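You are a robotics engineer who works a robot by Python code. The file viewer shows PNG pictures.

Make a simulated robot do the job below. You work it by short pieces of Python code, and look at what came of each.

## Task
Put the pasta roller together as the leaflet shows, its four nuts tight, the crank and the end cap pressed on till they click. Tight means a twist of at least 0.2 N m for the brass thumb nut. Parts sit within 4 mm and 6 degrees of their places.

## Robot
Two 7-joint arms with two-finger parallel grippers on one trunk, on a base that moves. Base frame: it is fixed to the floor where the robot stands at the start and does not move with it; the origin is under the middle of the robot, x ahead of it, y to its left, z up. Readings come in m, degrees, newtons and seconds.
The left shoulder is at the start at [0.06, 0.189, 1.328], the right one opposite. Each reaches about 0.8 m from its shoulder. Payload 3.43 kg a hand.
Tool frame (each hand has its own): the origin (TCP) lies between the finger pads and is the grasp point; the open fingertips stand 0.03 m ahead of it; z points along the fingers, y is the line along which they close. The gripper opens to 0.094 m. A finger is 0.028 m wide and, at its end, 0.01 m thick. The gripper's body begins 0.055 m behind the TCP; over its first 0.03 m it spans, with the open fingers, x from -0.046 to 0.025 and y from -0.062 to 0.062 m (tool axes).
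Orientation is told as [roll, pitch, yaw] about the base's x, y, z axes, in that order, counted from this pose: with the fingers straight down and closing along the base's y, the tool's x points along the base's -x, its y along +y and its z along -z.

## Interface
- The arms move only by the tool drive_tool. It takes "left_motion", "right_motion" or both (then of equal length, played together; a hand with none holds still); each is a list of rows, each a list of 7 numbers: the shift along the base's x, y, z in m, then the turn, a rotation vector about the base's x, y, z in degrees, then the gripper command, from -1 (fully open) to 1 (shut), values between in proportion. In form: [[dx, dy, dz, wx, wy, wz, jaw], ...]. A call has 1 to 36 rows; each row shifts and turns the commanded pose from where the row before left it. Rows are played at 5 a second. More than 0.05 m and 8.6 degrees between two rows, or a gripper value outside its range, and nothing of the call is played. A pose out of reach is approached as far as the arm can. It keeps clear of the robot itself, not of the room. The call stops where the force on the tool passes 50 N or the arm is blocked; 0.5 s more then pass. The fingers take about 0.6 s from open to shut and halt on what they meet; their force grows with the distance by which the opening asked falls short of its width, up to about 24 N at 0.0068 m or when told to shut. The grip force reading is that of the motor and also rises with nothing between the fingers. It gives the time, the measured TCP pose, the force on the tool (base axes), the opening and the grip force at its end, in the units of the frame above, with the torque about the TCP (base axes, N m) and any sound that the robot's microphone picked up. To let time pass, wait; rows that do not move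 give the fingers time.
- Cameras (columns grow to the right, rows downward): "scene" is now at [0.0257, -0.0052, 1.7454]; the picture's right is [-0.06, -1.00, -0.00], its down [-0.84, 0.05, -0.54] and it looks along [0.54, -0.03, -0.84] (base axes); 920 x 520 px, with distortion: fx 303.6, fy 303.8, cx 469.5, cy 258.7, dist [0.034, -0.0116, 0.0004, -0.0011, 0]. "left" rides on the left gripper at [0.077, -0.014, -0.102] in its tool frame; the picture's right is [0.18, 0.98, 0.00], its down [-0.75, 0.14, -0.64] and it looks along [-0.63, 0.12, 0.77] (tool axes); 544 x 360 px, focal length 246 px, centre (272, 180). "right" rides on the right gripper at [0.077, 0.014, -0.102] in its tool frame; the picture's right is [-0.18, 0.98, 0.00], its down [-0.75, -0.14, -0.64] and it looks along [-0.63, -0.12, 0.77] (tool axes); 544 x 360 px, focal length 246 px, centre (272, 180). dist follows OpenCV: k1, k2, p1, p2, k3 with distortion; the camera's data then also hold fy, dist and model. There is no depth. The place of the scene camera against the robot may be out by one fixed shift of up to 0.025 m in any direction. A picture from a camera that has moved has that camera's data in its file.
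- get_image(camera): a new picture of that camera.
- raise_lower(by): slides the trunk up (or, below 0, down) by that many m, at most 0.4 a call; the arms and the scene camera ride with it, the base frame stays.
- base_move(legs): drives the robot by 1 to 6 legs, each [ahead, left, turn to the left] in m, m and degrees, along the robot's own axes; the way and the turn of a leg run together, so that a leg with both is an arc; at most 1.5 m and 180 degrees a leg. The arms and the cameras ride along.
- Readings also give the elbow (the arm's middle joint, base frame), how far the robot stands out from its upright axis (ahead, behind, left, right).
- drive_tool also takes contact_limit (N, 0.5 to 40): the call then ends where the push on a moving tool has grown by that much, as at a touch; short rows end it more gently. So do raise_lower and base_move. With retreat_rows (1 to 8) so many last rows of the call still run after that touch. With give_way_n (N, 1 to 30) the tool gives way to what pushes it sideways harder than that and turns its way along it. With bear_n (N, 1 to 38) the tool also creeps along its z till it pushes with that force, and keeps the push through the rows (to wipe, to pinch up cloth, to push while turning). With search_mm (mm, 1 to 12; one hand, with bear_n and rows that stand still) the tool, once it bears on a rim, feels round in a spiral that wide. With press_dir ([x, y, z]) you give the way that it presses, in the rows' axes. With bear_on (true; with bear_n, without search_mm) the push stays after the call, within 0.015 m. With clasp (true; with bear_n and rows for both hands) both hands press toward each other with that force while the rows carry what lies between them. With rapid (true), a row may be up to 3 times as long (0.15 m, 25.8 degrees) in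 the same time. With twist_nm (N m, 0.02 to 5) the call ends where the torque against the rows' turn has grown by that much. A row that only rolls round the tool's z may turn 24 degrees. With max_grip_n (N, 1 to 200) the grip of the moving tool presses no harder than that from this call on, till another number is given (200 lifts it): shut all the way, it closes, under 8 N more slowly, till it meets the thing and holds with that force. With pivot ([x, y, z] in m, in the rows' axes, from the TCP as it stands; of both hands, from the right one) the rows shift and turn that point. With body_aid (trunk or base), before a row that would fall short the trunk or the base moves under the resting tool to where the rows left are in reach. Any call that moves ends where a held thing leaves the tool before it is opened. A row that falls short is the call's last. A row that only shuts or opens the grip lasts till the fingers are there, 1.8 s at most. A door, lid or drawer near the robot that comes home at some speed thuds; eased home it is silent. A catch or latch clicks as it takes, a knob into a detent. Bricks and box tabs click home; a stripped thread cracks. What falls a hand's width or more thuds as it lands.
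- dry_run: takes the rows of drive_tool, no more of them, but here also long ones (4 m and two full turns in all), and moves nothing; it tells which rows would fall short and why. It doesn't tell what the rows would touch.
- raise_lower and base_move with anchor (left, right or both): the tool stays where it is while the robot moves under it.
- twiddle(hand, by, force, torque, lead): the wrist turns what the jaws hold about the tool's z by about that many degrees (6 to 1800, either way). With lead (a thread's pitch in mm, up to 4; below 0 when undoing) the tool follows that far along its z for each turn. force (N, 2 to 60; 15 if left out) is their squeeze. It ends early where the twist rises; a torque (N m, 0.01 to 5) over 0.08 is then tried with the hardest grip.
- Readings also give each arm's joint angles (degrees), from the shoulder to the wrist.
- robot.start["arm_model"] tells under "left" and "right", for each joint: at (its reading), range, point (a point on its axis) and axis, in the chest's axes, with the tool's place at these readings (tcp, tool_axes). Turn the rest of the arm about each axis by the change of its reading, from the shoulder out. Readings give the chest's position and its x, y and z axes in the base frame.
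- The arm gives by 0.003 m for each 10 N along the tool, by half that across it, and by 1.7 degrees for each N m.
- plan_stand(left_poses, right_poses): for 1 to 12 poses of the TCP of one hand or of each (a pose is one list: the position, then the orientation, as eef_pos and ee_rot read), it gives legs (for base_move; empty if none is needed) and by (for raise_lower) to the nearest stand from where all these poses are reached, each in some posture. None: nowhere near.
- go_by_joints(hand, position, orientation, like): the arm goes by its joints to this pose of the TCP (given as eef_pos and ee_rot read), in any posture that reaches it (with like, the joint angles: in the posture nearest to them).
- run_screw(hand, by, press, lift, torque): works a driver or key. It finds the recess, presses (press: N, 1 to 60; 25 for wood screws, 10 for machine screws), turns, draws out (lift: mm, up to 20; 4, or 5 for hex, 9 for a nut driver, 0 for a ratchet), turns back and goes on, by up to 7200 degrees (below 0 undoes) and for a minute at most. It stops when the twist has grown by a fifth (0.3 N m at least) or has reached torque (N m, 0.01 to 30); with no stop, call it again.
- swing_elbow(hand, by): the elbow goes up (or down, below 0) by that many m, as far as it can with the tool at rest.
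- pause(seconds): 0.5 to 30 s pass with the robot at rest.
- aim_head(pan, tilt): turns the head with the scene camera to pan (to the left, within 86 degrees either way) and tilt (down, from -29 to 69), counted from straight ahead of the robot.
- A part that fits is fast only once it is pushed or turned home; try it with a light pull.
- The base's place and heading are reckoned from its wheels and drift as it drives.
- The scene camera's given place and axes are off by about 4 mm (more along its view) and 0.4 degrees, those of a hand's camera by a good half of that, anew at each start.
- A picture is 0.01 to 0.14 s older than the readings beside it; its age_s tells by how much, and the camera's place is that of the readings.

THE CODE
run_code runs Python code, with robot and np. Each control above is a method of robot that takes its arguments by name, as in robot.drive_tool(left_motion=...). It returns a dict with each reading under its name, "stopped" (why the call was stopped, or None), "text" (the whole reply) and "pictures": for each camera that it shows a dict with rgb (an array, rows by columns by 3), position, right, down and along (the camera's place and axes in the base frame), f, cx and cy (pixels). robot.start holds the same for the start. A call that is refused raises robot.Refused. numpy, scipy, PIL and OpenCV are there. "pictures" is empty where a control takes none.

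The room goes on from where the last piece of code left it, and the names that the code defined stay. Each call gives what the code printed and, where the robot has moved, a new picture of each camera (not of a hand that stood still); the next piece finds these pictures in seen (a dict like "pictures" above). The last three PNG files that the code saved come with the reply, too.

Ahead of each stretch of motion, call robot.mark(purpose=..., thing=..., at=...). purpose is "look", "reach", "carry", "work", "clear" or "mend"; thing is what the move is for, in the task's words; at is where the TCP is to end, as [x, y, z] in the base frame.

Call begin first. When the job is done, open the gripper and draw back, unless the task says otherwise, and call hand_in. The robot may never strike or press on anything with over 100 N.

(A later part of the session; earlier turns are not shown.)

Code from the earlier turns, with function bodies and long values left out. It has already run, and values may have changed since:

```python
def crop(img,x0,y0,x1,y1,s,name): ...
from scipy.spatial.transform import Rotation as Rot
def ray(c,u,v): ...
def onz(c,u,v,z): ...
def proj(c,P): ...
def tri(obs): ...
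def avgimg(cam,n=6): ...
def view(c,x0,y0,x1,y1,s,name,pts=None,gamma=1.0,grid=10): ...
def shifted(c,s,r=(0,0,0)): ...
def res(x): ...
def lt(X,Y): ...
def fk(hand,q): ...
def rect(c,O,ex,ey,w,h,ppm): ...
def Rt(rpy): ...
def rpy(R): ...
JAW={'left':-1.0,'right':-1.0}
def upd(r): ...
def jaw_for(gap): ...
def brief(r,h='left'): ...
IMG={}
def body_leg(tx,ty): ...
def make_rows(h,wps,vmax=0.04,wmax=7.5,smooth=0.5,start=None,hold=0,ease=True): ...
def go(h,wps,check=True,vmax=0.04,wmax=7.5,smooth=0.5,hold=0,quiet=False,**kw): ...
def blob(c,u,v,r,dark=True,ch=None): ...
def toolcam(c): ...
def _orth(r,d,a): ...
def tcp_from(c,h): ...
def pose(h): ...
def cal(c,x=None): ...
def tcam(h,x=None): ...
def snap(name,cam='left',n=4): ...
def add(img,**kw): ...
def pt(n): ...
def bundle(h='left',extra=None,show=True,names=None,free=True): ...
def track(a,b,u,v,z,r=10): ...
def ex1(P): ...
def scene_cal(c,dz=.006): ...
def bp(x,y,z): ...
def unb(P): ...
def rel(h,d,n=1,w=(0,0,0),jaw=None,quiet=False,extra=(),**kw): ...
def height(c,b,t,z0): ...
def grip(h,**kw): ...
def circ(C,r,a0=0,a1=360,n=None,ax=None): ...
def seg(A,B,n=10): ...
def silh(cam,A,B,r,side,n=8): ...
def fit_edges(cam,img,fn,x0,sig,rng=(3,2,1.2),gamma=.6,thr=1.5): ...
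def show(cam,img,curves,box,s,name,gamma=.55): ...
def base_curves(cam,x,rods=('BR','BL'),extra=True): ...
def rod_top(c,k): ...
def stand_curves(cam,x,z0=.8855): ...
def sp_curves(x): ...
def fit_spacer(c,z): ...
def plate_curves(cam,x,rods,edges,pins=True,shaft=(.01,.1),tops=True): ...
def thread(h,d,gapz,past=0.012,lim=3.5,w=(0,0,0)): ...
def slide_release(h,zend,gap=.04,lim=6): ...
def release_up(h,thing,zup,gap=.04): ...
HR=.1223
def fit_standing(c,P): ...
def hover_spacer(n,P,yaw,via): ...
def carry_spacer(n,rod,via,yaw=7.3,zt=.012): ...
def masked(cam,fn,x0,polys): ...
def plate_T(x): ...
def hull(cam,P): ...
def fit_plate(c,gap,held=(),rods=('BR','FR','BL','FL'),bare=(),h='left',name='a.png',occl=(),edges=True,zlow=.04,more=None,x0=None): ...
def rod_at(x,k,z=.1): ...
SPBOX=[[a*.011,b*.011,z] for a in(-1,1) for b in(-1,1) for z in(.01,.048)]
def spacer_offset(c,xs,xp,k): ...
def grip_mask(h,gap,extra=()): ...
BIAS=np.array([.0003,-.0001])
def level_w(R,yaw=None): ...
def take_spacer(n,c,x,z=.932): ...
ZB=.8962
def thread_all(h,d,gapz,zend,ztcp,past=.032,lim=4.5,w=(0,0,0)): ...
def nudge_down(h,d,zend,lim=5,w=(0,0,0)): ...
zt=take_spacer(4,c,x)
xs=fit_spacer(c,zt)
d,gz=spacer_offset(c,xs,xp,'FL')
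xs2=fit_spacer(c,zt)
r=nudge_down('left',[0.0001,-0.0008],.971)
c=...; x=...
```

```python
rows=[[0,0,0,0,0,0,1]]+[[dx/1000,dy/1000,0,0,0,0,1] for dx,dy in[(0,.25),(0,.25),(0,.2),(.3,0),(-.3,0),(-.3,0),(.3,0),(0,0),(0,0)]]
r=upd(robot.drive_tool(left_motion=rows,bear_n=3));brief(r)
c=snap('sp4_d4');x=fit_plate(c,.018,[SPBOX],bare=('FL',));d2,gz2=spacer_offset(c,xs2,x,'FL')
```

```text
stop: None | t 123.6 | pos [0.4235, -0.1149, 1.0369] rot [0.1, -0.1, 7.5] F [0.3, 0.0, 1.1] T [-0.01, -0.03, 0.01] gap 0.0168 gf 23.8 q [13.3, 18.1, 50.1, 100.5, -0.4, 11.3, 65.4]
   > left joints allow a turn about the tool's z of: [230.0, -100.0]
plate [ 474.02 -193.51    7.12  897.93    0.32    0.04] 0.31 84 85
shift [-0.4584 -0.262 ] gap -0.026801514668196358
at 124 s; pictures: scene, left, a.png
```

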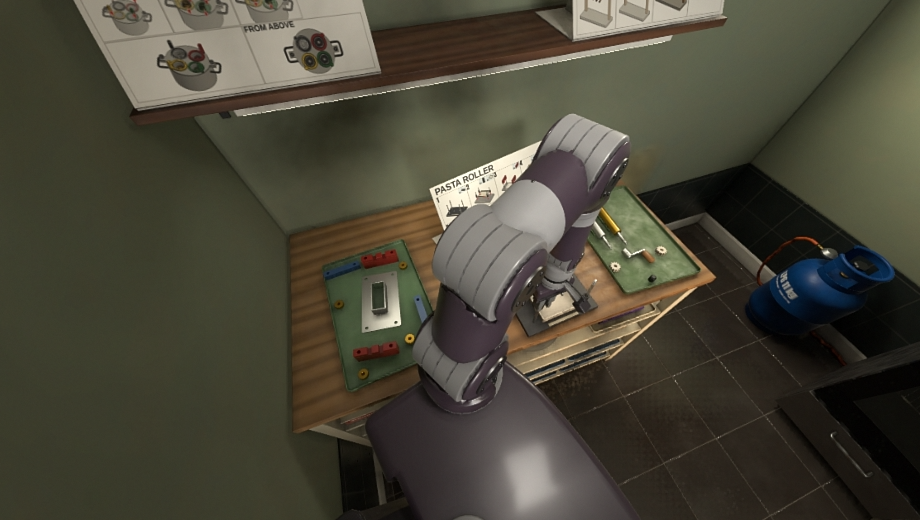

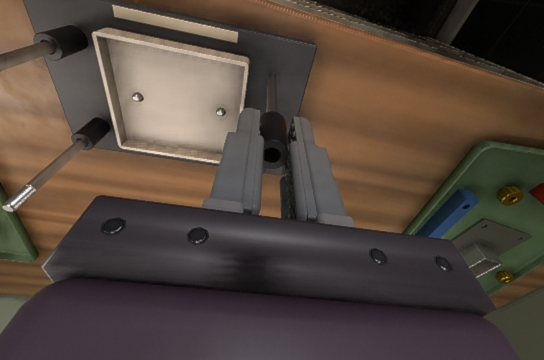

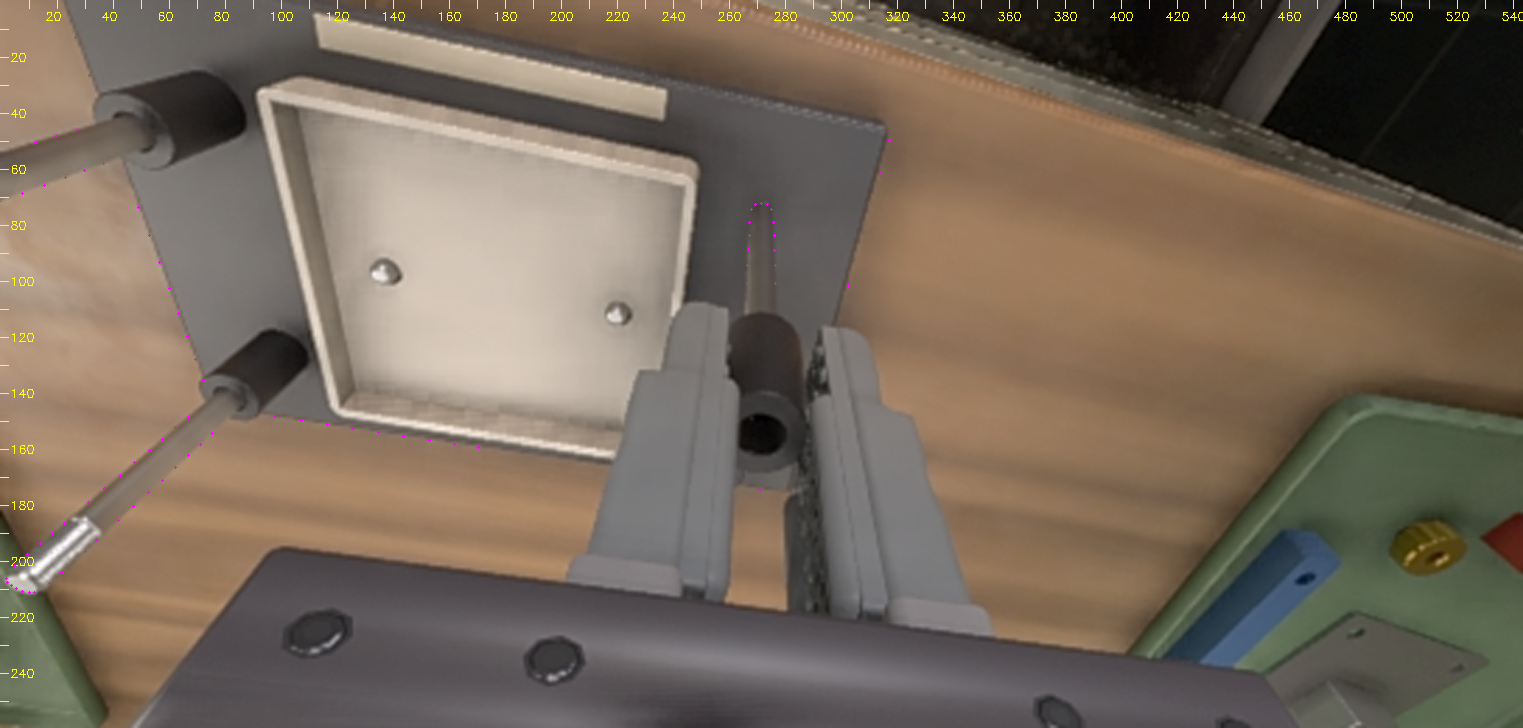

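```python
r=slide_release('left',0.971,lim=8)
if not r['stopped']:
    release_up('left','spacer 4',1.065)
    c=snap('sp4_e');view(c,0,0,544,260,2.8,'b.png',gamma=.6)
def block_curves(cam,O,R,L,Wd,H,rh,notch=None,holes=(1,-1),sides=True):
    """O: middle of the top face; R columns: long axis, cross axis, up"""
    W=lambda p:O+np.array(p,float)@R.T;cl=R.T@(cam['position']-O);cv=[];a=L/2;b=Wd/2
    for s in holes: cv.append(W(circ([s*.042,0,0],rh,0,340,14)))
    spans=[(-a+.002,a-.002)] if notch is None else [(-a+.002,-notch[1]-.001),(-notch[0]+.001,notch[0]-.001),(notch[1]+.001,a-.002)]
    for s in(1,-1):
        if s*cl[1]<b:
            for x0,x1 in spans: cv.append(W(seg([x0,s*b,0],[x1,s*b,0],max(4,int((x1-x0)/.004)))))
        elif sides: cv.append(W(seg([-a+.002,s*b,-H],[a-.002,s*b,-H],20)))
        if s*cl[0]<a: cv.append(W(seg([s*a,-b+.002,0],[s*a,b-.002,0],6)))
        elif sides: cv.append(W(seg([s*a,-b+.002,-H],[s*a,b-.002,-H],6)))
    return cv
def Rz_(a): return Rot.from_euler('z',a,degrees=True).as_matrix()
k=cal(IMG['L1'])
for z in(.925,.93,.935): print(z,[onz(k,*u,z) for u in[(224.1,60.8),(203.5,134.7),(218.3,82.8),(215.3,93),(210.7,109.6),(208.3,118.2),(228,45.5),(201,144.8)]])
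print(height(k,(234.5,36.5),(228,45.5),.8855))
view(IMG['sp2_a'],370,140,544,270,8,'a.png',gamma=.55)
```

```text
stop: None | t 126.8 | pos [0.4226, -0.1154, 0.9692] rot [0.1, -0.1, 7.5] F [0.3, 0.0, -0.4] T [0.01, -0.03, 0.02] gap 0.0168 gf 23.8 q [13.3, 30.6, 53.6, 91.7, -0.9, 4.2, 66.0]
   > left joints allow a turn about the tool's z of: [360.0, -270.0]
stop: None | t 128.5 | pos [0.4192, -0.1162, 1.0651] rot [0.2, -0.1, 7.4] F [0.0, 0.0, 0.0] T [0.0, 0.01, -0.01] gap 0.04 gf 0.1 q [12.8, 13.4, 48.0, 103.9, -0.6, 14.8, 66.1]
   > left joints allow a turn about the tool's z of: [230.0, -100.0]
0.925 [array([0.4564, 0.2898, 0.925 ]), array([0.4638, 0.3754, 0.925 ]), array([0.458 , 0.3118, 0.925 ]), array([0.4591, 0.3229, 0.925 ]), array([0.4607, 0.3423, 0.925 ]), array([0.4617, 0.3531, 0.925 ]), array([0.4555, 0.2759, 0.925 ]), array([0.4647, 0.39  , 0.925 ])]
0.93 [array([0.4559, 0.2883, 0.93  ]), array([0.4632, 0.3722, 0.93  ]), array([0.4575, 0.3098, 0.93  ]), array([0.4586, 0.3208, 0.93  ]), array([0.4602, 0.3398, 0.93  ]), array([0.4611, 0.3504, 0.93  ]), array([0.455 , 0.2747, 0.93  ]), array([0.4641, 0.3865, 0.93  ])]
0.935 [array([0.4554, 0.2868, 0.935 ]), array([0.4625, 0.369 , 0.935 ]), array([0.4569, 0.3079, 0.935 ]), array([0.458 , 0.3186, 0.935 ]), array([0.4596, 0.3373, 0.935 ]), array([0.4605, 0.3476, 0.935 ]), array([0.4545, 0.2734, 0.935 ]), array([0.4634, 0.383 , 0.935 ])]
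(array([0.4545, 0.2751, 0.8855]), np.float64(0.9292999999999951), np.float64(0.0005936865125608059))
at 128 s; pictures: scene, left, b.png, a.png
```

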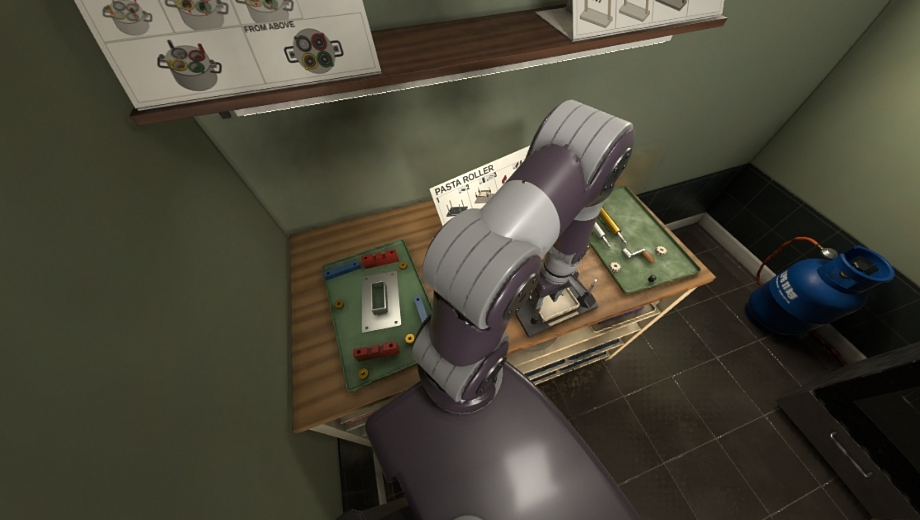

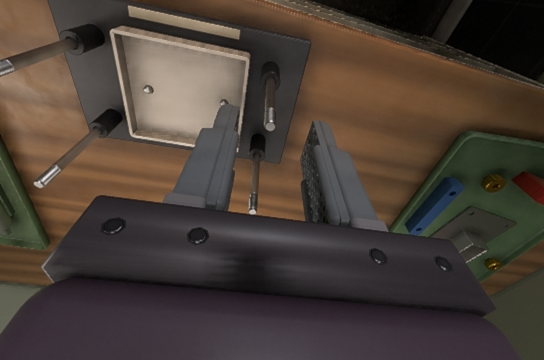

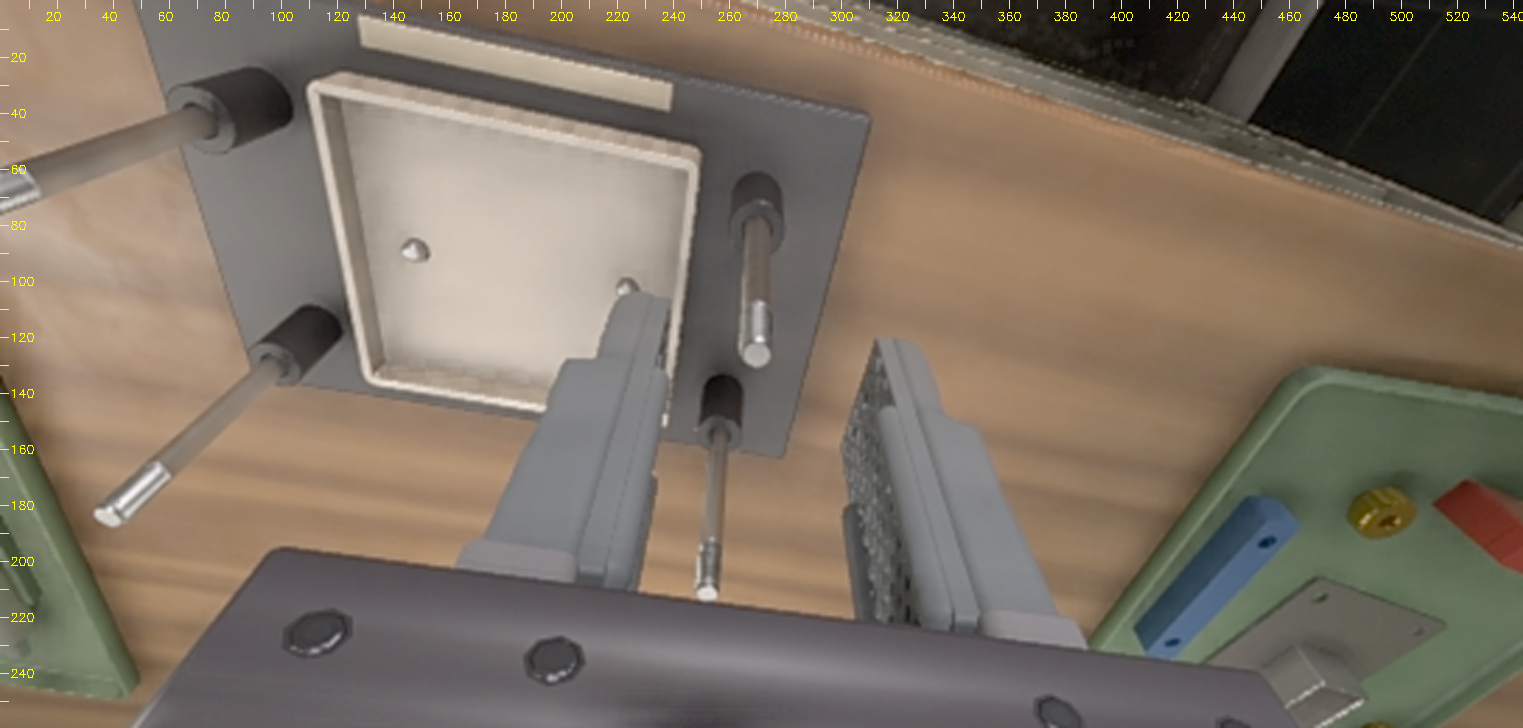

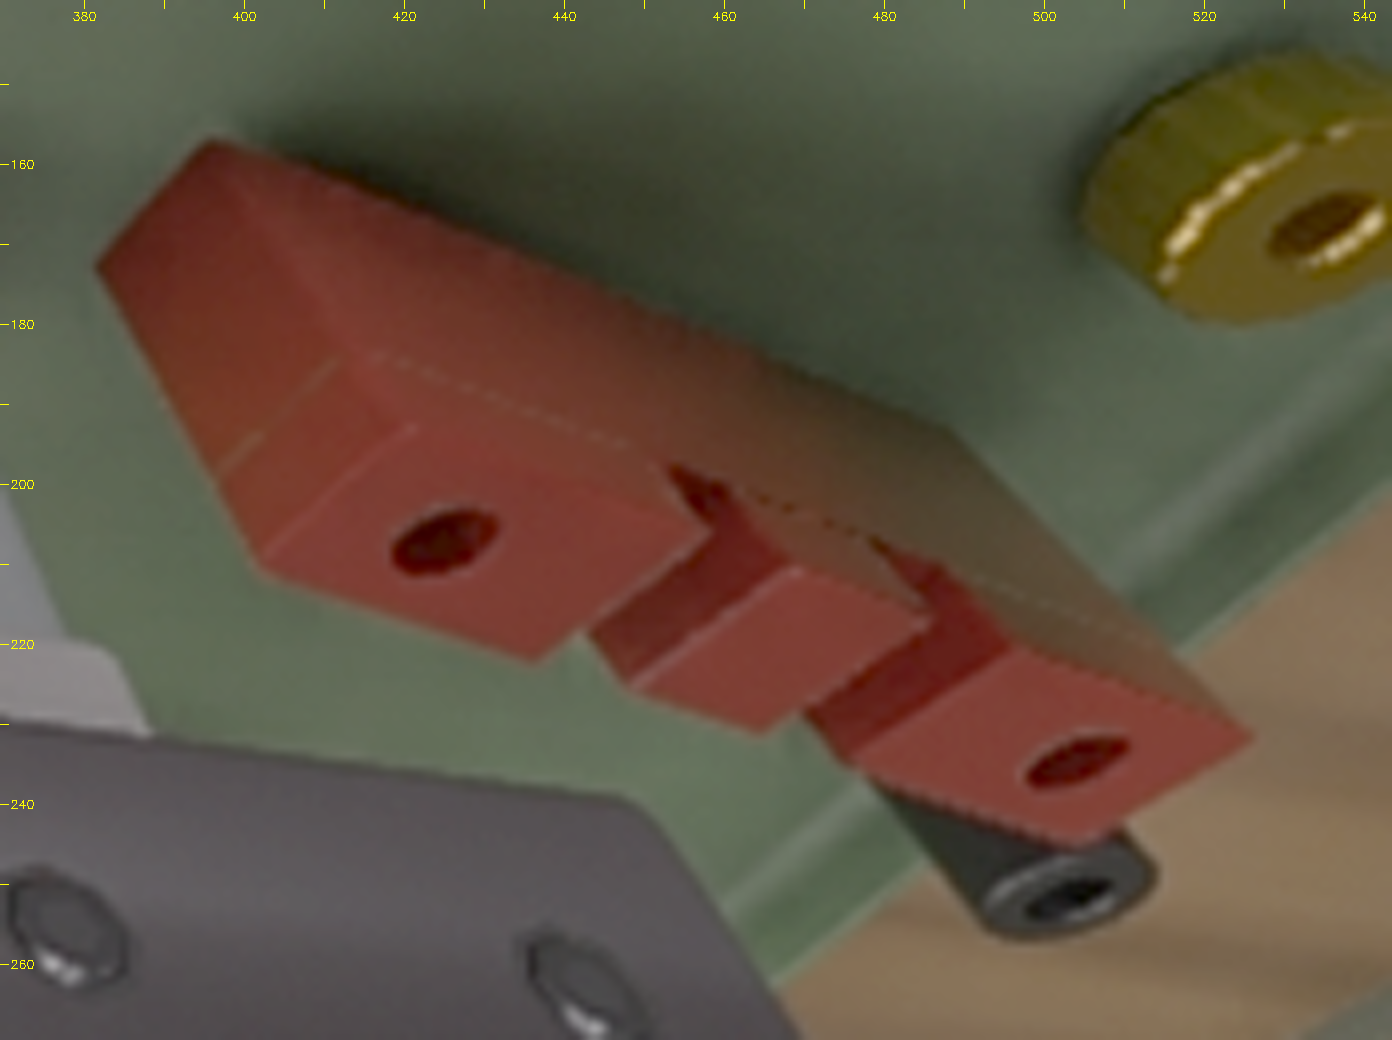

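```python
RED=dict(L=.112,W=.021,H=.0445,rh=.0047,notch=(.0095,.0205));Z0=.8855
def fit_block(c,gap,B,x0,sig,name='a.png',box=(150,0,400,230),z0=None,occl=(),rng=(5,3,2,1.2)):
    """x: X,Y,yaw,ztop,L,W,H,rh  (level block)"""
    fn=lambda x:block_curves(c,np.array([x[0],x[1],x[3]]),Rz_(x[2]),x[4],x[5],x[6],x[7],B.get('notch'))
    x0=np.array([*x0,B['L'],B['W'],B['H'],B['rh']])
    F=masked(c,fn,x0,grip_mask('left',gap)+list(occl))
    x,rms,n,N=fit_edges(c,c['rgb'],F,x0,sig,rng=rng)
    print('block',(x*[1000,1000,1,1000,1000,1000,1000,1000]).round(2),round(rms,2),n,N)
    if name: show(c,c['rgb'],F(x),box,5.5,name)
    return x
robot.mark(purpose='reach',thing='red bearing block 1',at=[0.457,0.33,0.935])
r=go('left',[([.45,.0,1.07],[0,0,25],jaw_for(.045)),([.458,.26,1.03],[0,0,75]),([.457,.330,1.0],[0,0,85]),([.457,.330,.972],None,None,.02)])
c=snap('r1_a');print(c['tcp'],rpy(c['R']))
x=fit_block(c,.045,RED,[.457,.330,85,.93],[.004,.004,2,.002,.002,.001,.002,.0003])
```

```text
stop: None | t 132.4 | pos [0.46, 0.3313, 0.971] rot [-0.2, 0.5, 84.9] F [0.3, -0.2, 0.0] T [-0.04, -0.01, -0.02] gap 0.0448 gf 0.1 q [116.0, 23.1, 64.3, 88.2, 4.2, 4.7, 35.6]
   > left joints allow a turn about the tool's z of: [210.0, -290.0]
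[0.4601 0.332  0.9703] [-0.0685  0.3617 84.9451]
Traceback (most recent call last):
  File "code62", line 8, in fit_block
    x,rms,n,N=fit_edges(c,c['rgb'],F,x0,sig,rng=rng)
              ~~~~~~~~~^^^^^^^^^^^^^^^^^^^^^^^^^^^^^
  File "code36", line 25, in fit_edges
    s_=least_squares(f,x,x_scale=sig,loss='soft_l1');x=s_.x
  File "code36", line 24, in f
    uv=np.vstack([np.atleast_2d(proj(cam,cv)) for cv in fn(z)]);return np.r_[((uv-Q)*N).sum(1)*W/.4,(z-x0)/sig]
                                                        ~~^^^
  File "code50", line 18, in <lambda>
    return lambda x:[cv[k] for cv,k in zip(fn(x),keep) if k.sum()>=3]
                     ~~^^^
IndexError: boolean index did not match indexed array along axis 0; size of axis is 7 but size of corresponding boolean axis is 8
at 132 s; pictures: scene, left
```

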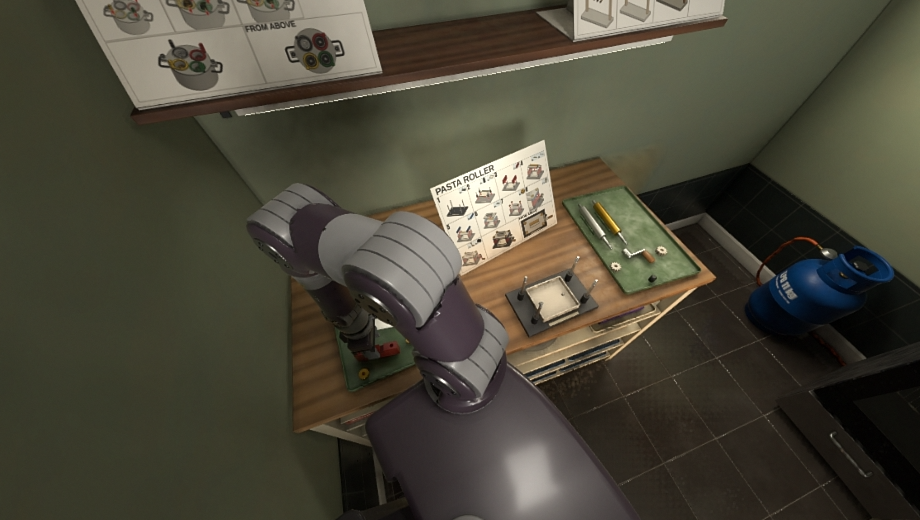

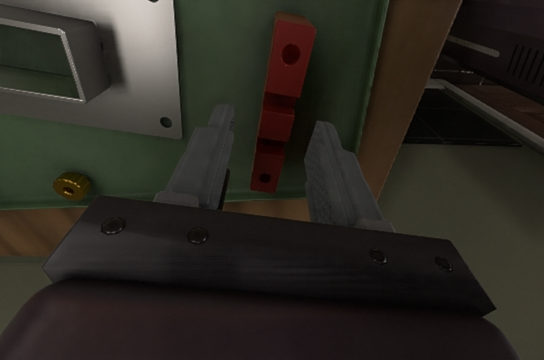

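```python
def block_curves(cl,O,R,L,Wd,H,rh,notch=None,holes=(1,-1),B=None):
    W=lambda p:O+np.array(p,float)@R.T;cv=[];a=L/2;b=Wd/2
    for s in holes: cv.append(W(circ([s*.042,0,0],rh,0,340,14)))
    spans=[(-a+.002,a-.002,24)] if notch is None else [(-a+.002,-notch[1]-.001,8),(-notch[0]+.001,notch[0]-.001,4),(notch[1]+.001,a-.002,8)]
    for s in(1,-1):
        if s*cl[1]<B['W']/2:
            for x0,x1,n in spans: cv.append(W(seg([x0,s*b,0],[x1,s*b,0],n)))
        else: cv.append(W(seg([-a+.002,s*b,-H],[a-.002,s*b,-H],20)))
        if s*cl[0]<B['L']/2: cv.append(W(seg([s*a,-b+.002,0],[s*a,b-.002,0],6)))
        else: cv.append(W(seg([s*a,-b+.002,-H],[s*a,b-.002,-H],6)))
    return cv
def fit_block(c,gap,B,x0,sig,name='a.png',box=(150,0,400,230),occl=(),rng=(3,2,1.2)):
    cl=Rz_(x0[2]).T@(c['position']-[x0[0],x0[1],x0[3]])
    fn=lambda x:block_curves(cl,np.array([x[0],x[1],x[3]]),Rz_(x[2]),x[4],x[5],x[6],x[7],B.get('notch'),B=B)
    x0=np.array([*x0,B['L'],B['W'],B['H'],B['rh']])
    F=masked(c,fn,x0,grip_mask('left',gap)+list(occl))
    x,rms,n,N=fit_edges(c,c['rgb'],F,x0,sig,rng=rng)
    print('block',(x*[1000,1000,1,1000,1000,1000,1000,1000]).round(2),round(rms,2),n,N)
    if name: show(c,c['rgb'],F(x),box,5.5,name)
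    return x
def from_holes(c,u1,u2,z,r=(9,5)):
    A=onz(c,*blob(c,*u1,r[0])[:2],z);Bq=onz(c,*blob(c,*u2,r[1])[:2],z);d=Bq-A;print('hole pitch',np.linalg.norm(d))
    return [*((A+Bq)/2)[:2],np.degrees(np.arctan2(d[1],d[0])),z]
x0=from_holes(c,(291,53),(264.5,177),.93);print(x0)
x=fit_block(c,.045,RED,x0,[.004,.004,2,.002,.002,.001,.002,.0003])
```

```text
hole pitch 0.0844349536156146
[np.float64(0.4576784802706927), np.float64(0.33070951288826), np.float64(85.23908562218156), 0.93]
block [457.09 330.56  85.42 930.38 111.9   18.74  41.01   4.7 ] 0.41 78 80
at 132 s; pictures: a.png
```

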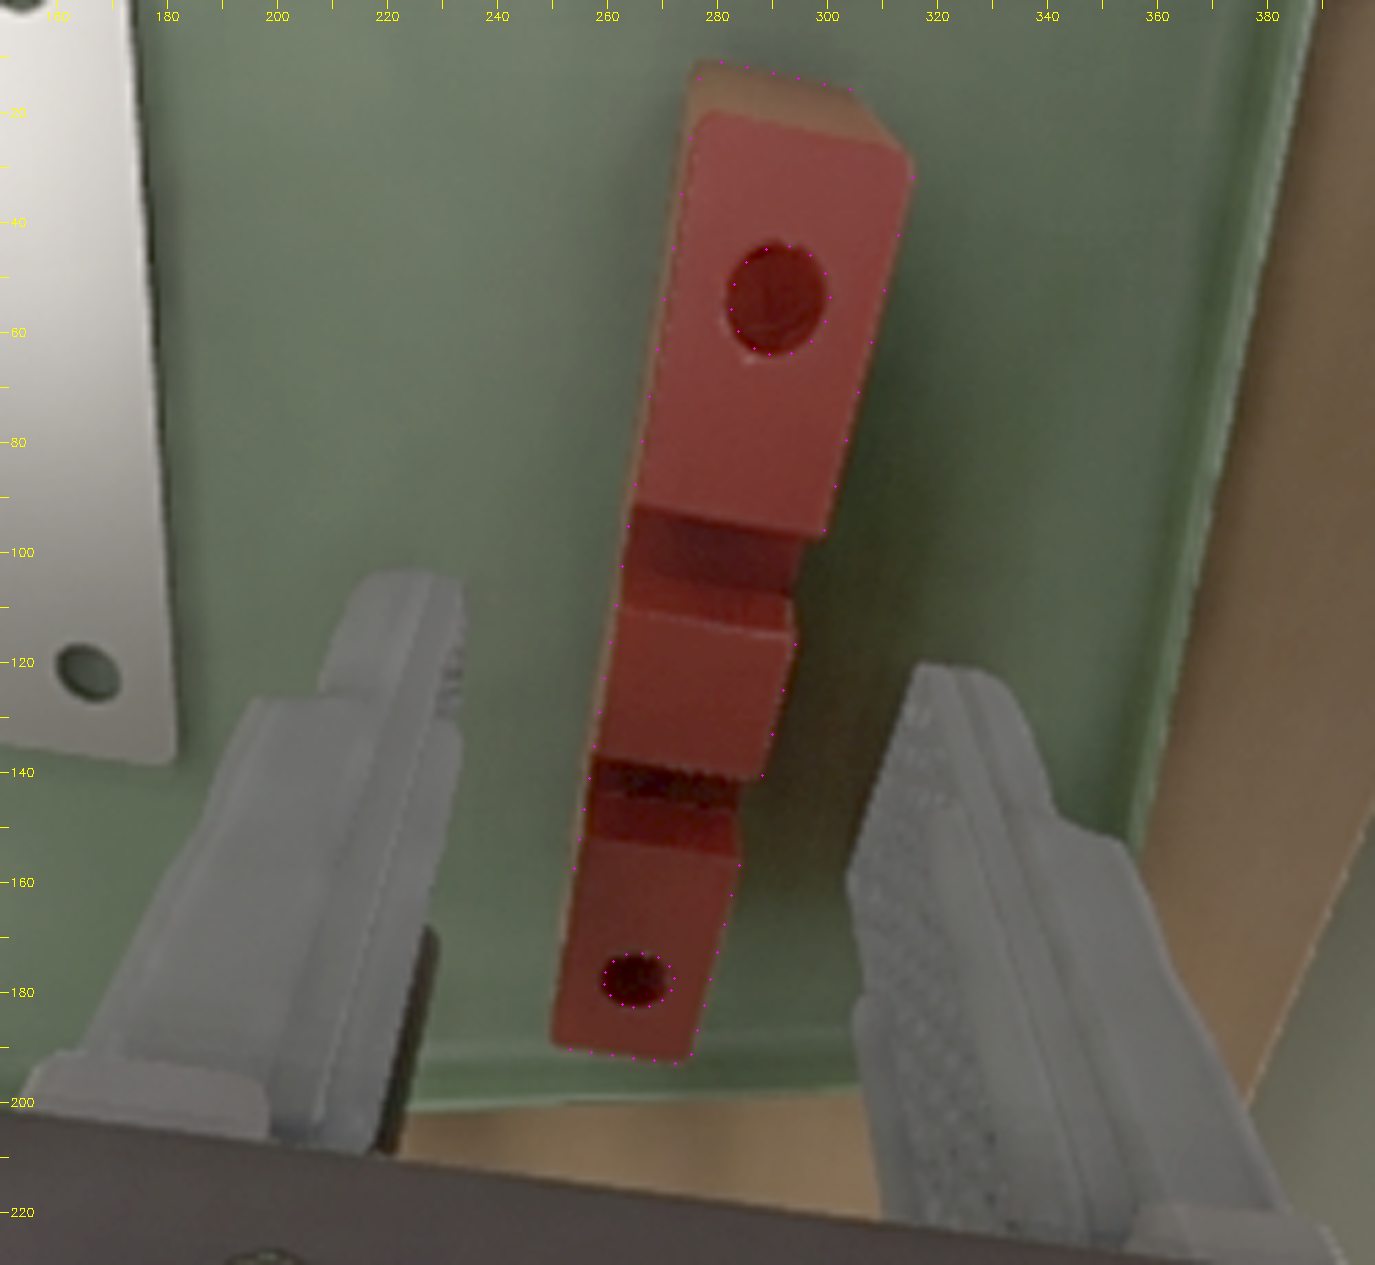

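```python
RED.update(W=.02,H=.045)
def take_block(nm,c,X,Y,yaw,z,width):
    d=np.array([X,Y,z])-c['tcp'];j=JAW['left'];w=level_w(c['R'],yaw)*.9
    rows=[[d[0],d[1],d[2]*.3,*w,j],[0,0,d[2]*.45,0,0,0,jaw_for(width+.018)],[0,0,d[2]*.25,0,0,0,jaw_for(width+.011)],[0,0,0,0,0,0,1]]
    r=upd(robot.drive_tool(left_motion=[[float(v) for v in q] for q in rows]));JAW['left']=1;brief(r)
    c=snap(nm);print(c['tcp'],rpy(c['R']));return c,(c['tcp'][2]+r['left_eef_pos'][2])/2
c,zg=take_block('r1_b',c,.4575,.3306,85.3,.9375,.02)
zt=zg-.9305;print(zt)
p,R=pose('left');B=bp(0,-.085,0)
robot.mark(purpose='carry',thing='red bearing block 1',at=[float(B[0]),float(B[1]),0.982])
zh=ZB+HR+.014+.045+zt
r=go('left',[([p[0],p[1],1.0],None),([.47,.18,1.07],[0,0,60]),([.475,-.02,zh+.008],[0,0,25]),([B[0],B[1]+.06,zh+.003],[0,0,7.25]),([B[0],B[1],zh],[0,0,7.25])])
c=snap('r1_c');print(c['tcp'],rpy(c['R']));view(c,0,0,544,260,2.8,'b.png',gamma=.6)
```

```text
stop: None | t 133.9 | pos [0.4591, 0.3291, 0.9382] rot [-0.1, 0.2, 85.2] F [0.9, -0.5, 1.5] T [-0.03, -0.02, -0.02] gap 0.02 gf 24.5 q [115.9, 25.2, 71.9, 78.9, 3.3, 4.2, 36.9]
   > left joints allow a turn about the tool's z of: [360.0, -290.0]
[0.4578 0.3294 0.9393] [-0.0975  0.1724 85.3734]
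0.00827295760133595
stop: None | t 138.9 | pos [0.4872, -0.2812, 1.085] rot [0.2, 0.1, 7.6] F [0.2, 0.3, -3.0] T [-0.01, 0.0, -0.02] gap 0.02 gf 23.5 q [9.3, 39.1, 32.9, 65.6, 0.0, 42.4, 69.1]
   > left joints allow a turn about the tool's z of: [240.0, -100.0]
[ 0.4866 -0.2805  1.0856] [ 0.1297 -0.1045  7.5173]
at 139 s; pictures: scene, left, b.png
```

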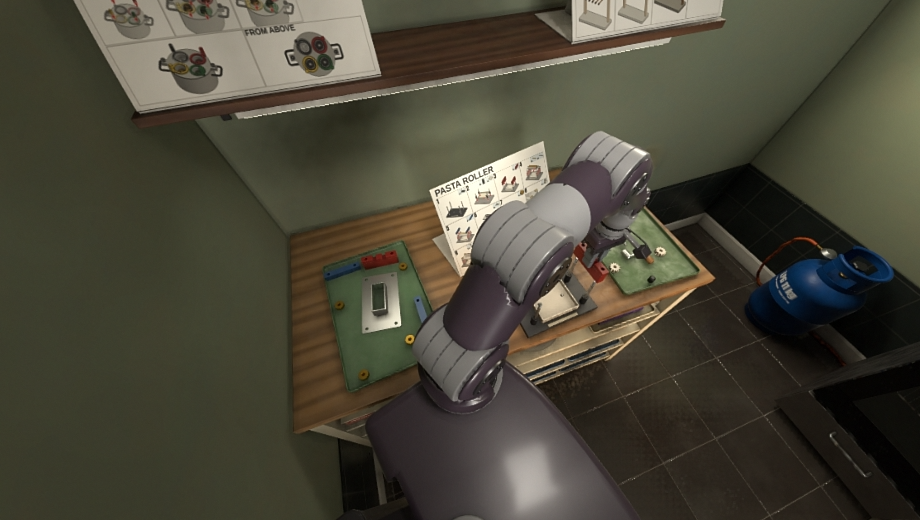

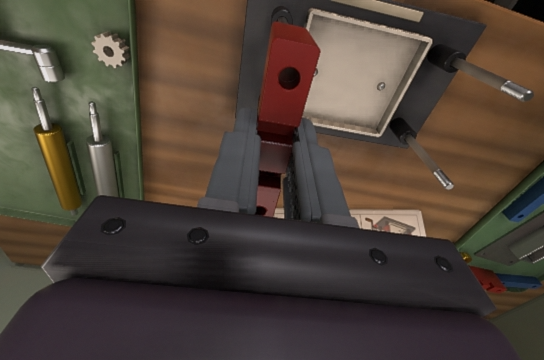

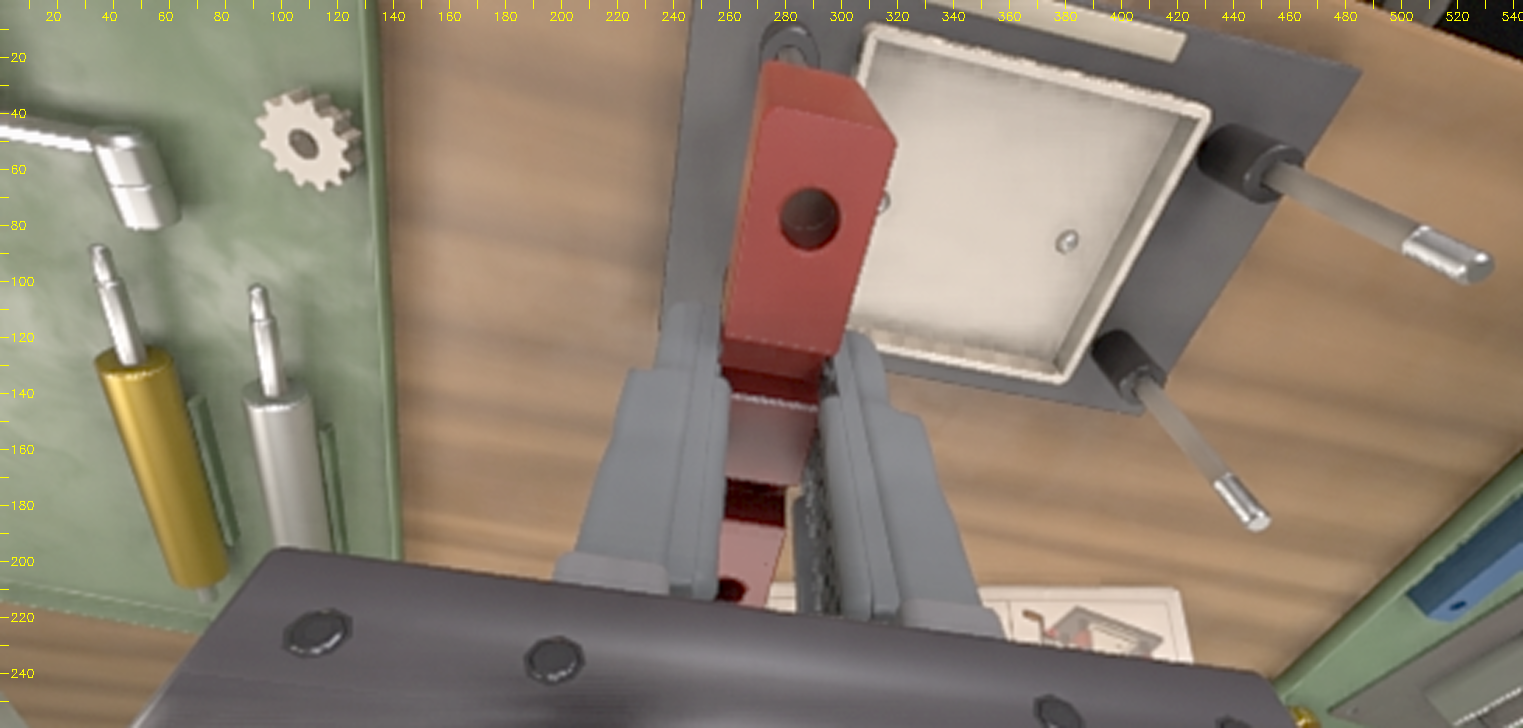

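```python
def held_T(x):
    # block frame in the tool: long axis ~ tool x, up = -tool z
    return np.array(x[:3]),Rot.from_euler('xyz',x[3:6],degrees=True).as_matrix()@np.diag([1.,-1,-1])
def fit_held_block(c,B,zt,uv,name='a.png',r=10,far=True,zs=.0007,R0=None):
    tc=tcam('left');u,v,_=blob(c,*uv,r);P=onz(tc,u,v,zt);a=B['L']/2;b=B['W']/2
    def fn(x):
        O,R=held_T(x);W=lambda p:O+np.array(p,float)@R.T
        cv=[W(circ([.042,0,0],x[6],0,345,20)),W(seg([a,-b+.003,-B['H']],[a,b-.003,-B['H']],8)),W(seg([.024,-b,0],[a-.003,-b,0],10))]
        cv.append(W(seg([.03,b,-B['H']*.0],[a-.003,b,0],6)))
        if far: cv+=[W(circ([-.042,0,0],x[6],-100,40,8)),W(seg([-.04,-b,0],[-.023,-b,0],6))]
        if 'notch' in B: cv+=[W(seg([s,-b+.003,0],[s,b-.005,0],5)) for s in(B['notch'][1],-B['notch'][0],-B['notch'][1])]
        return cv
    x0=[P[0]-.042,0,zt,0,0,0,B['rh']]
    x,rms,n,N=fit_edges(tc,c['rgb'],fn,x0,[.002,.0005,zs,.4,.4,.4,.0003],rng=(2.5,1.5,1.2))
    print('held',(x*[1000,1000,1000,1,1,1,1000]).round(2),round(rms,2),n,N)
    if name: show(tc,c['rgb'],fn(x),(230,5,340,225),5.5,name,gamma=.8)
    return x
def box_pts(x,B,m=.002):
    O,R=held_T(x);return O+np.array([[a*(B['L']/2+m),b*(B['W']/2+m),z] for a in(-1,1) for b in(-1,1) for z in(m,-B['H']-m)])@R.T
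def block_offset(c,xh,B,xp,side):
    O,R=held_T(xh);H=[c['tcp']+c['R']@(O+R@np.array([s*.042,0,-B['H']])) for s in(1,-1)]
    ks=['F'+side,'B'+side]
    if np.linalg.norm(H[0][:2]-rod_at(xp,ks[0])[:2])>.04: ks=ks[::-1]
    T=[rod_at(xp,k) for k in ks];e=[(t-h)[:2] for t,h in zip(T,H)]
    dy=np.degrees(np.arctan2(*(T[1]-T[0])[1::-1])-np.arctan2(*(H[1]-H[0])[1::-1]));dy=(dy+180)%360-180
    gz=[h[2]-rod_at(xp,k,HR)[2] for h,k in zip(H,ks)]
    up=c['R']@R[:,2];print('offsets',e[0]*1000,e[1]*1000,'dyaw',round(dy,2),'gaps',np.round(gz,4),'lean',np.degrees(up[:2]).round(2))
    return (e[0]+e[1])/2,dy,min(gz)
xh=fit_held_block(c,RED,zt,(288.5,77.5))
xp=fit_plate(c,.02,[box_pts(xh,RED)],name='b.png')
d,dy,gz=block_offset(c,xh,RED,xp,'R')
```

```text
held [-1.18 -0.09  8.9  -0.01 -0.23  0.14  4.64] 0.19 72 73
plate [ 475.75 -194.3     7.31  896.6    -0.23   -0.03] 0.33 92 97
offsets [-1.5092  2.1177] [-1.4953  2.021 ] dyaw -0.07 gaps [0.0122 0.0127] lean [-0.31 -0.18]
at 139 s; pictures: a.png, b.png
```

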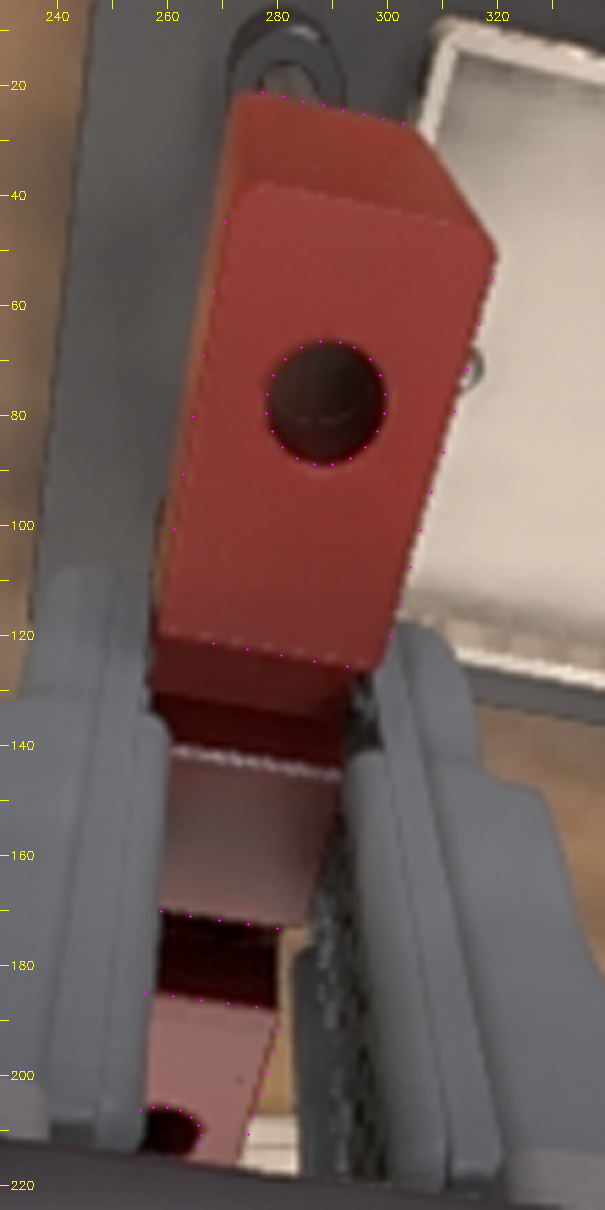

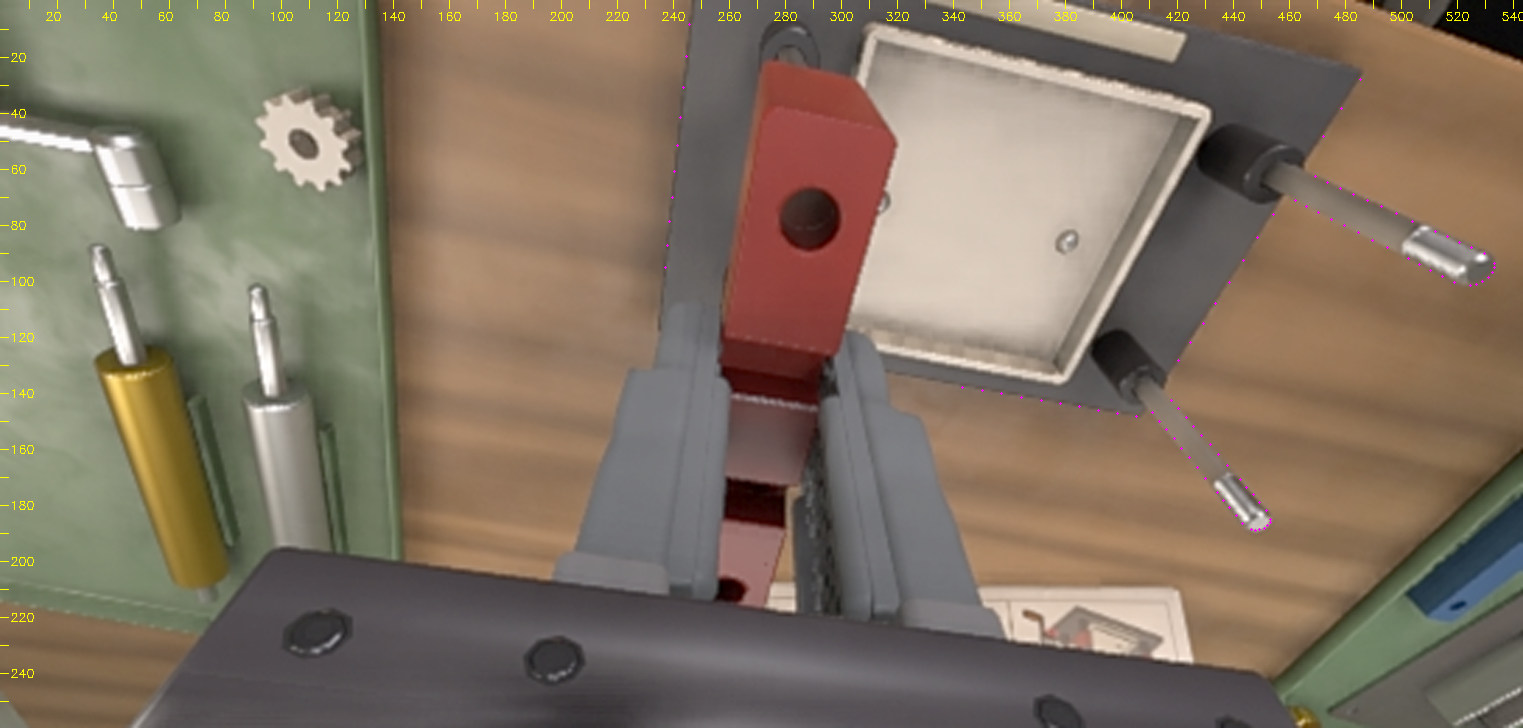

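```python
r=thread_all('left',d+[0,.0002],gz,.981,c['tcp'][2],lim=5)
c=snap('r1_d');xp=fit_plate(c,.02,[box_pts(xh,RED)],name='b.png');d,dy,gz=block_offset(c,xh,RED,xp,'R')
```

```text
stop: stopped in row 8 (left hand): the force on the tool changed by as much as was asked; the commanded pose now lies on the row's line, as far along as the tool got | t 140.9 | pos [0.4879, -0.2781, 1.0738] rot [0.2, 0.1, 7.6] F [0.1, -0.1, -1.4] T [0.0, -0.08, -0.02] gap 0.02 gf 24.1 q [9.4, 40.2, 33.6, 65.5, 0.0, 40.8, 69.0]
   > left joints allow a turn about the tool's z of: [240.0, -100.0]
   > stopped in row 8 (left hand): the force on the tool changed by as much as was asked; the commanded pose now lies on the row's line, as far along as the tool got
plate [ 475.48 -193.33    7.31  896.44   -0.2    -0.09] 0.37 89 92
offsets [-1.436  -0.4265] [-1.4229 -0.5188] dyaw -0.06 gaps [-0.0003  0.0001] lean [-0.29 -0.17]
at 141 s; pictures: scene, left, b.png
```

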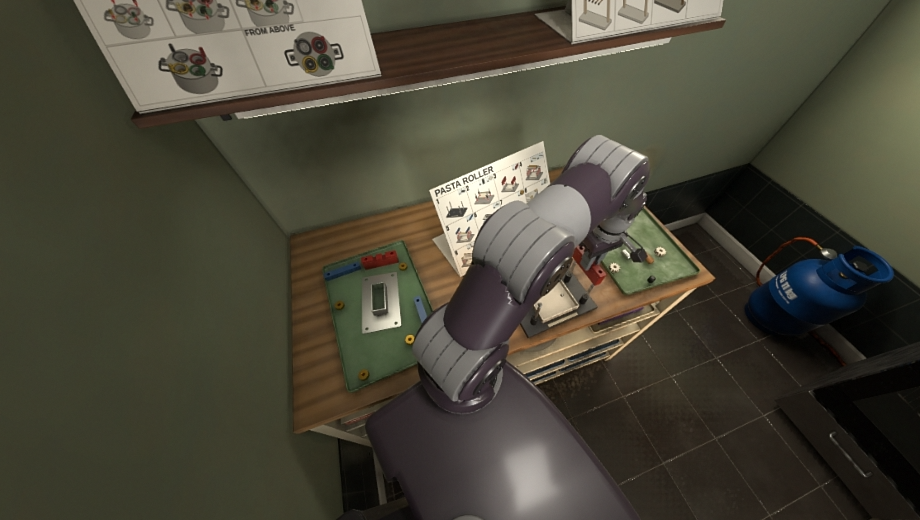

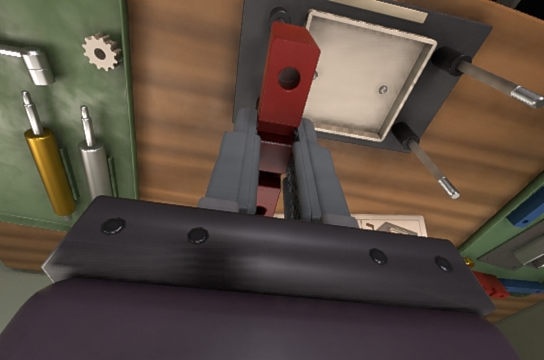

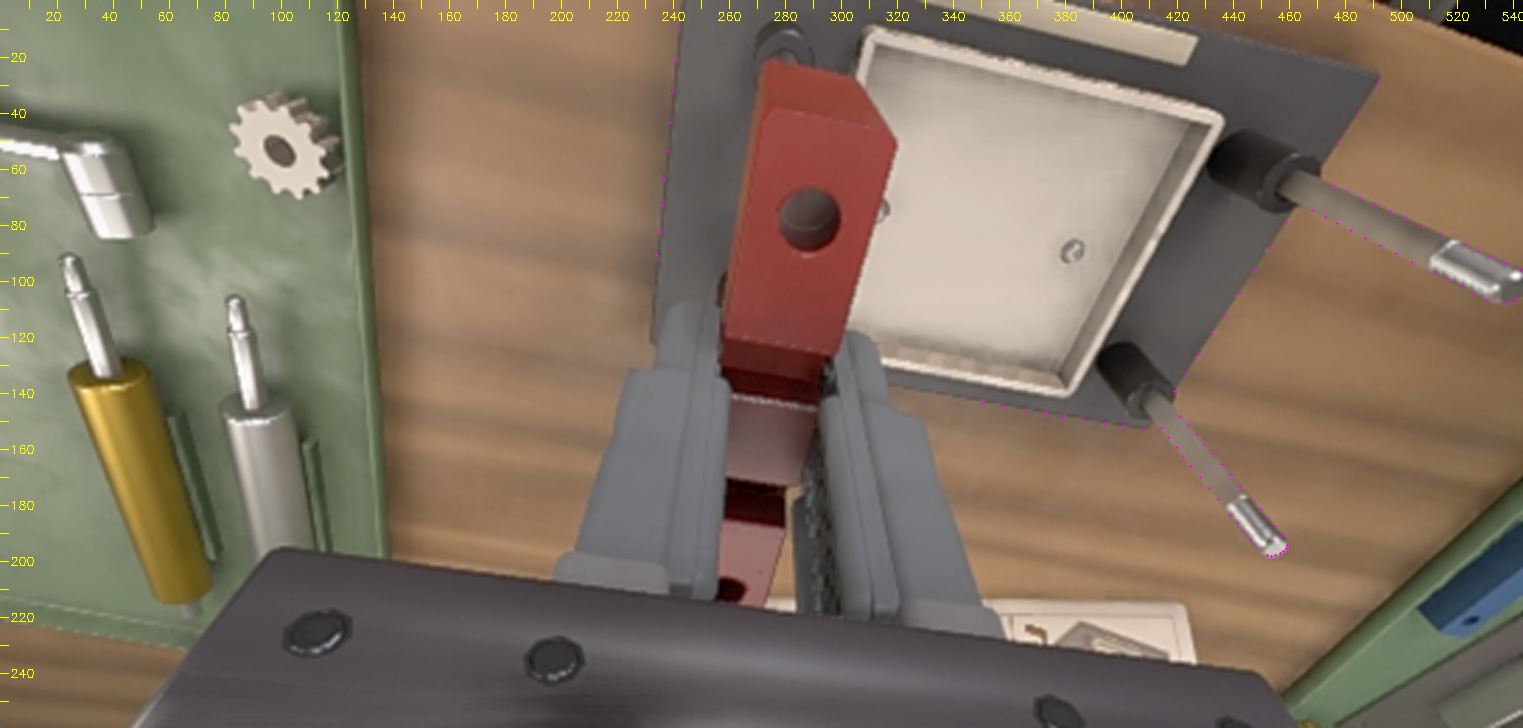

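```python
def nudge_down(h,d,zend,lim=5,w=(0,0,0),up=.0006):
    p,R=pose(h);j=JAW[h];rest=p[2]+up-zend-.006;n=int(np.ceil(rest/.0045))
    return rel(h,[d[0],d[1],up],1,w=w,contact_limit=lim,extra=[[0,0,0,0,0,0,j],[0,0,-.003,0,0,0,j],[0,0,-.003,0,0,0,j]]+[[0,0,-rest/n,0,0,0,j]]*n)
r=nudge_down('left',d+[0,.0002],.981,lim=6)
c=snap('r1_e');xp=fit_plate(c,.02,[box_pts(xh,RED)],name='b.png');d,dy,gz=block_offset(c,xh,RED,xp,'R')
```

```text
stop: stopped in row 9 (left hand): the force on the tool changed by as much as was asked; the commanded pose now lies on the row's line, as far along as the tool got | t 143.2 | pos [0.4862, -0.2782, 1.0526] rot [-0.2, 0.0, 7.4] F [-0.1, -3.3, -2.7] T [-0.1, 0.02, 0.0] gap 0.02 gf 23.9 q [9.2, 42.4, 34.2, 64.6, 0.2, 38.6, 68.9]
   > left joints allow a turn about the tool's z of: [240.0, -100.0]
   > stopped in row 9 (left hand): the force on the tool changed by as much as was asked; the commanded pose now lies on the row's line, as far along as the tool got
plate [ 475.67 -194.31    7.26  896.14   -0.29   -0.13] 0.31 76 79
offsets [-0.2901 -0.5059] [-0.2604 -0.7266] dyaw -0.15 gaps [-0.0205 -0.0202] lean [-0.33 -0.05]
at 143 s; pictures: scene, left, b.png
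```

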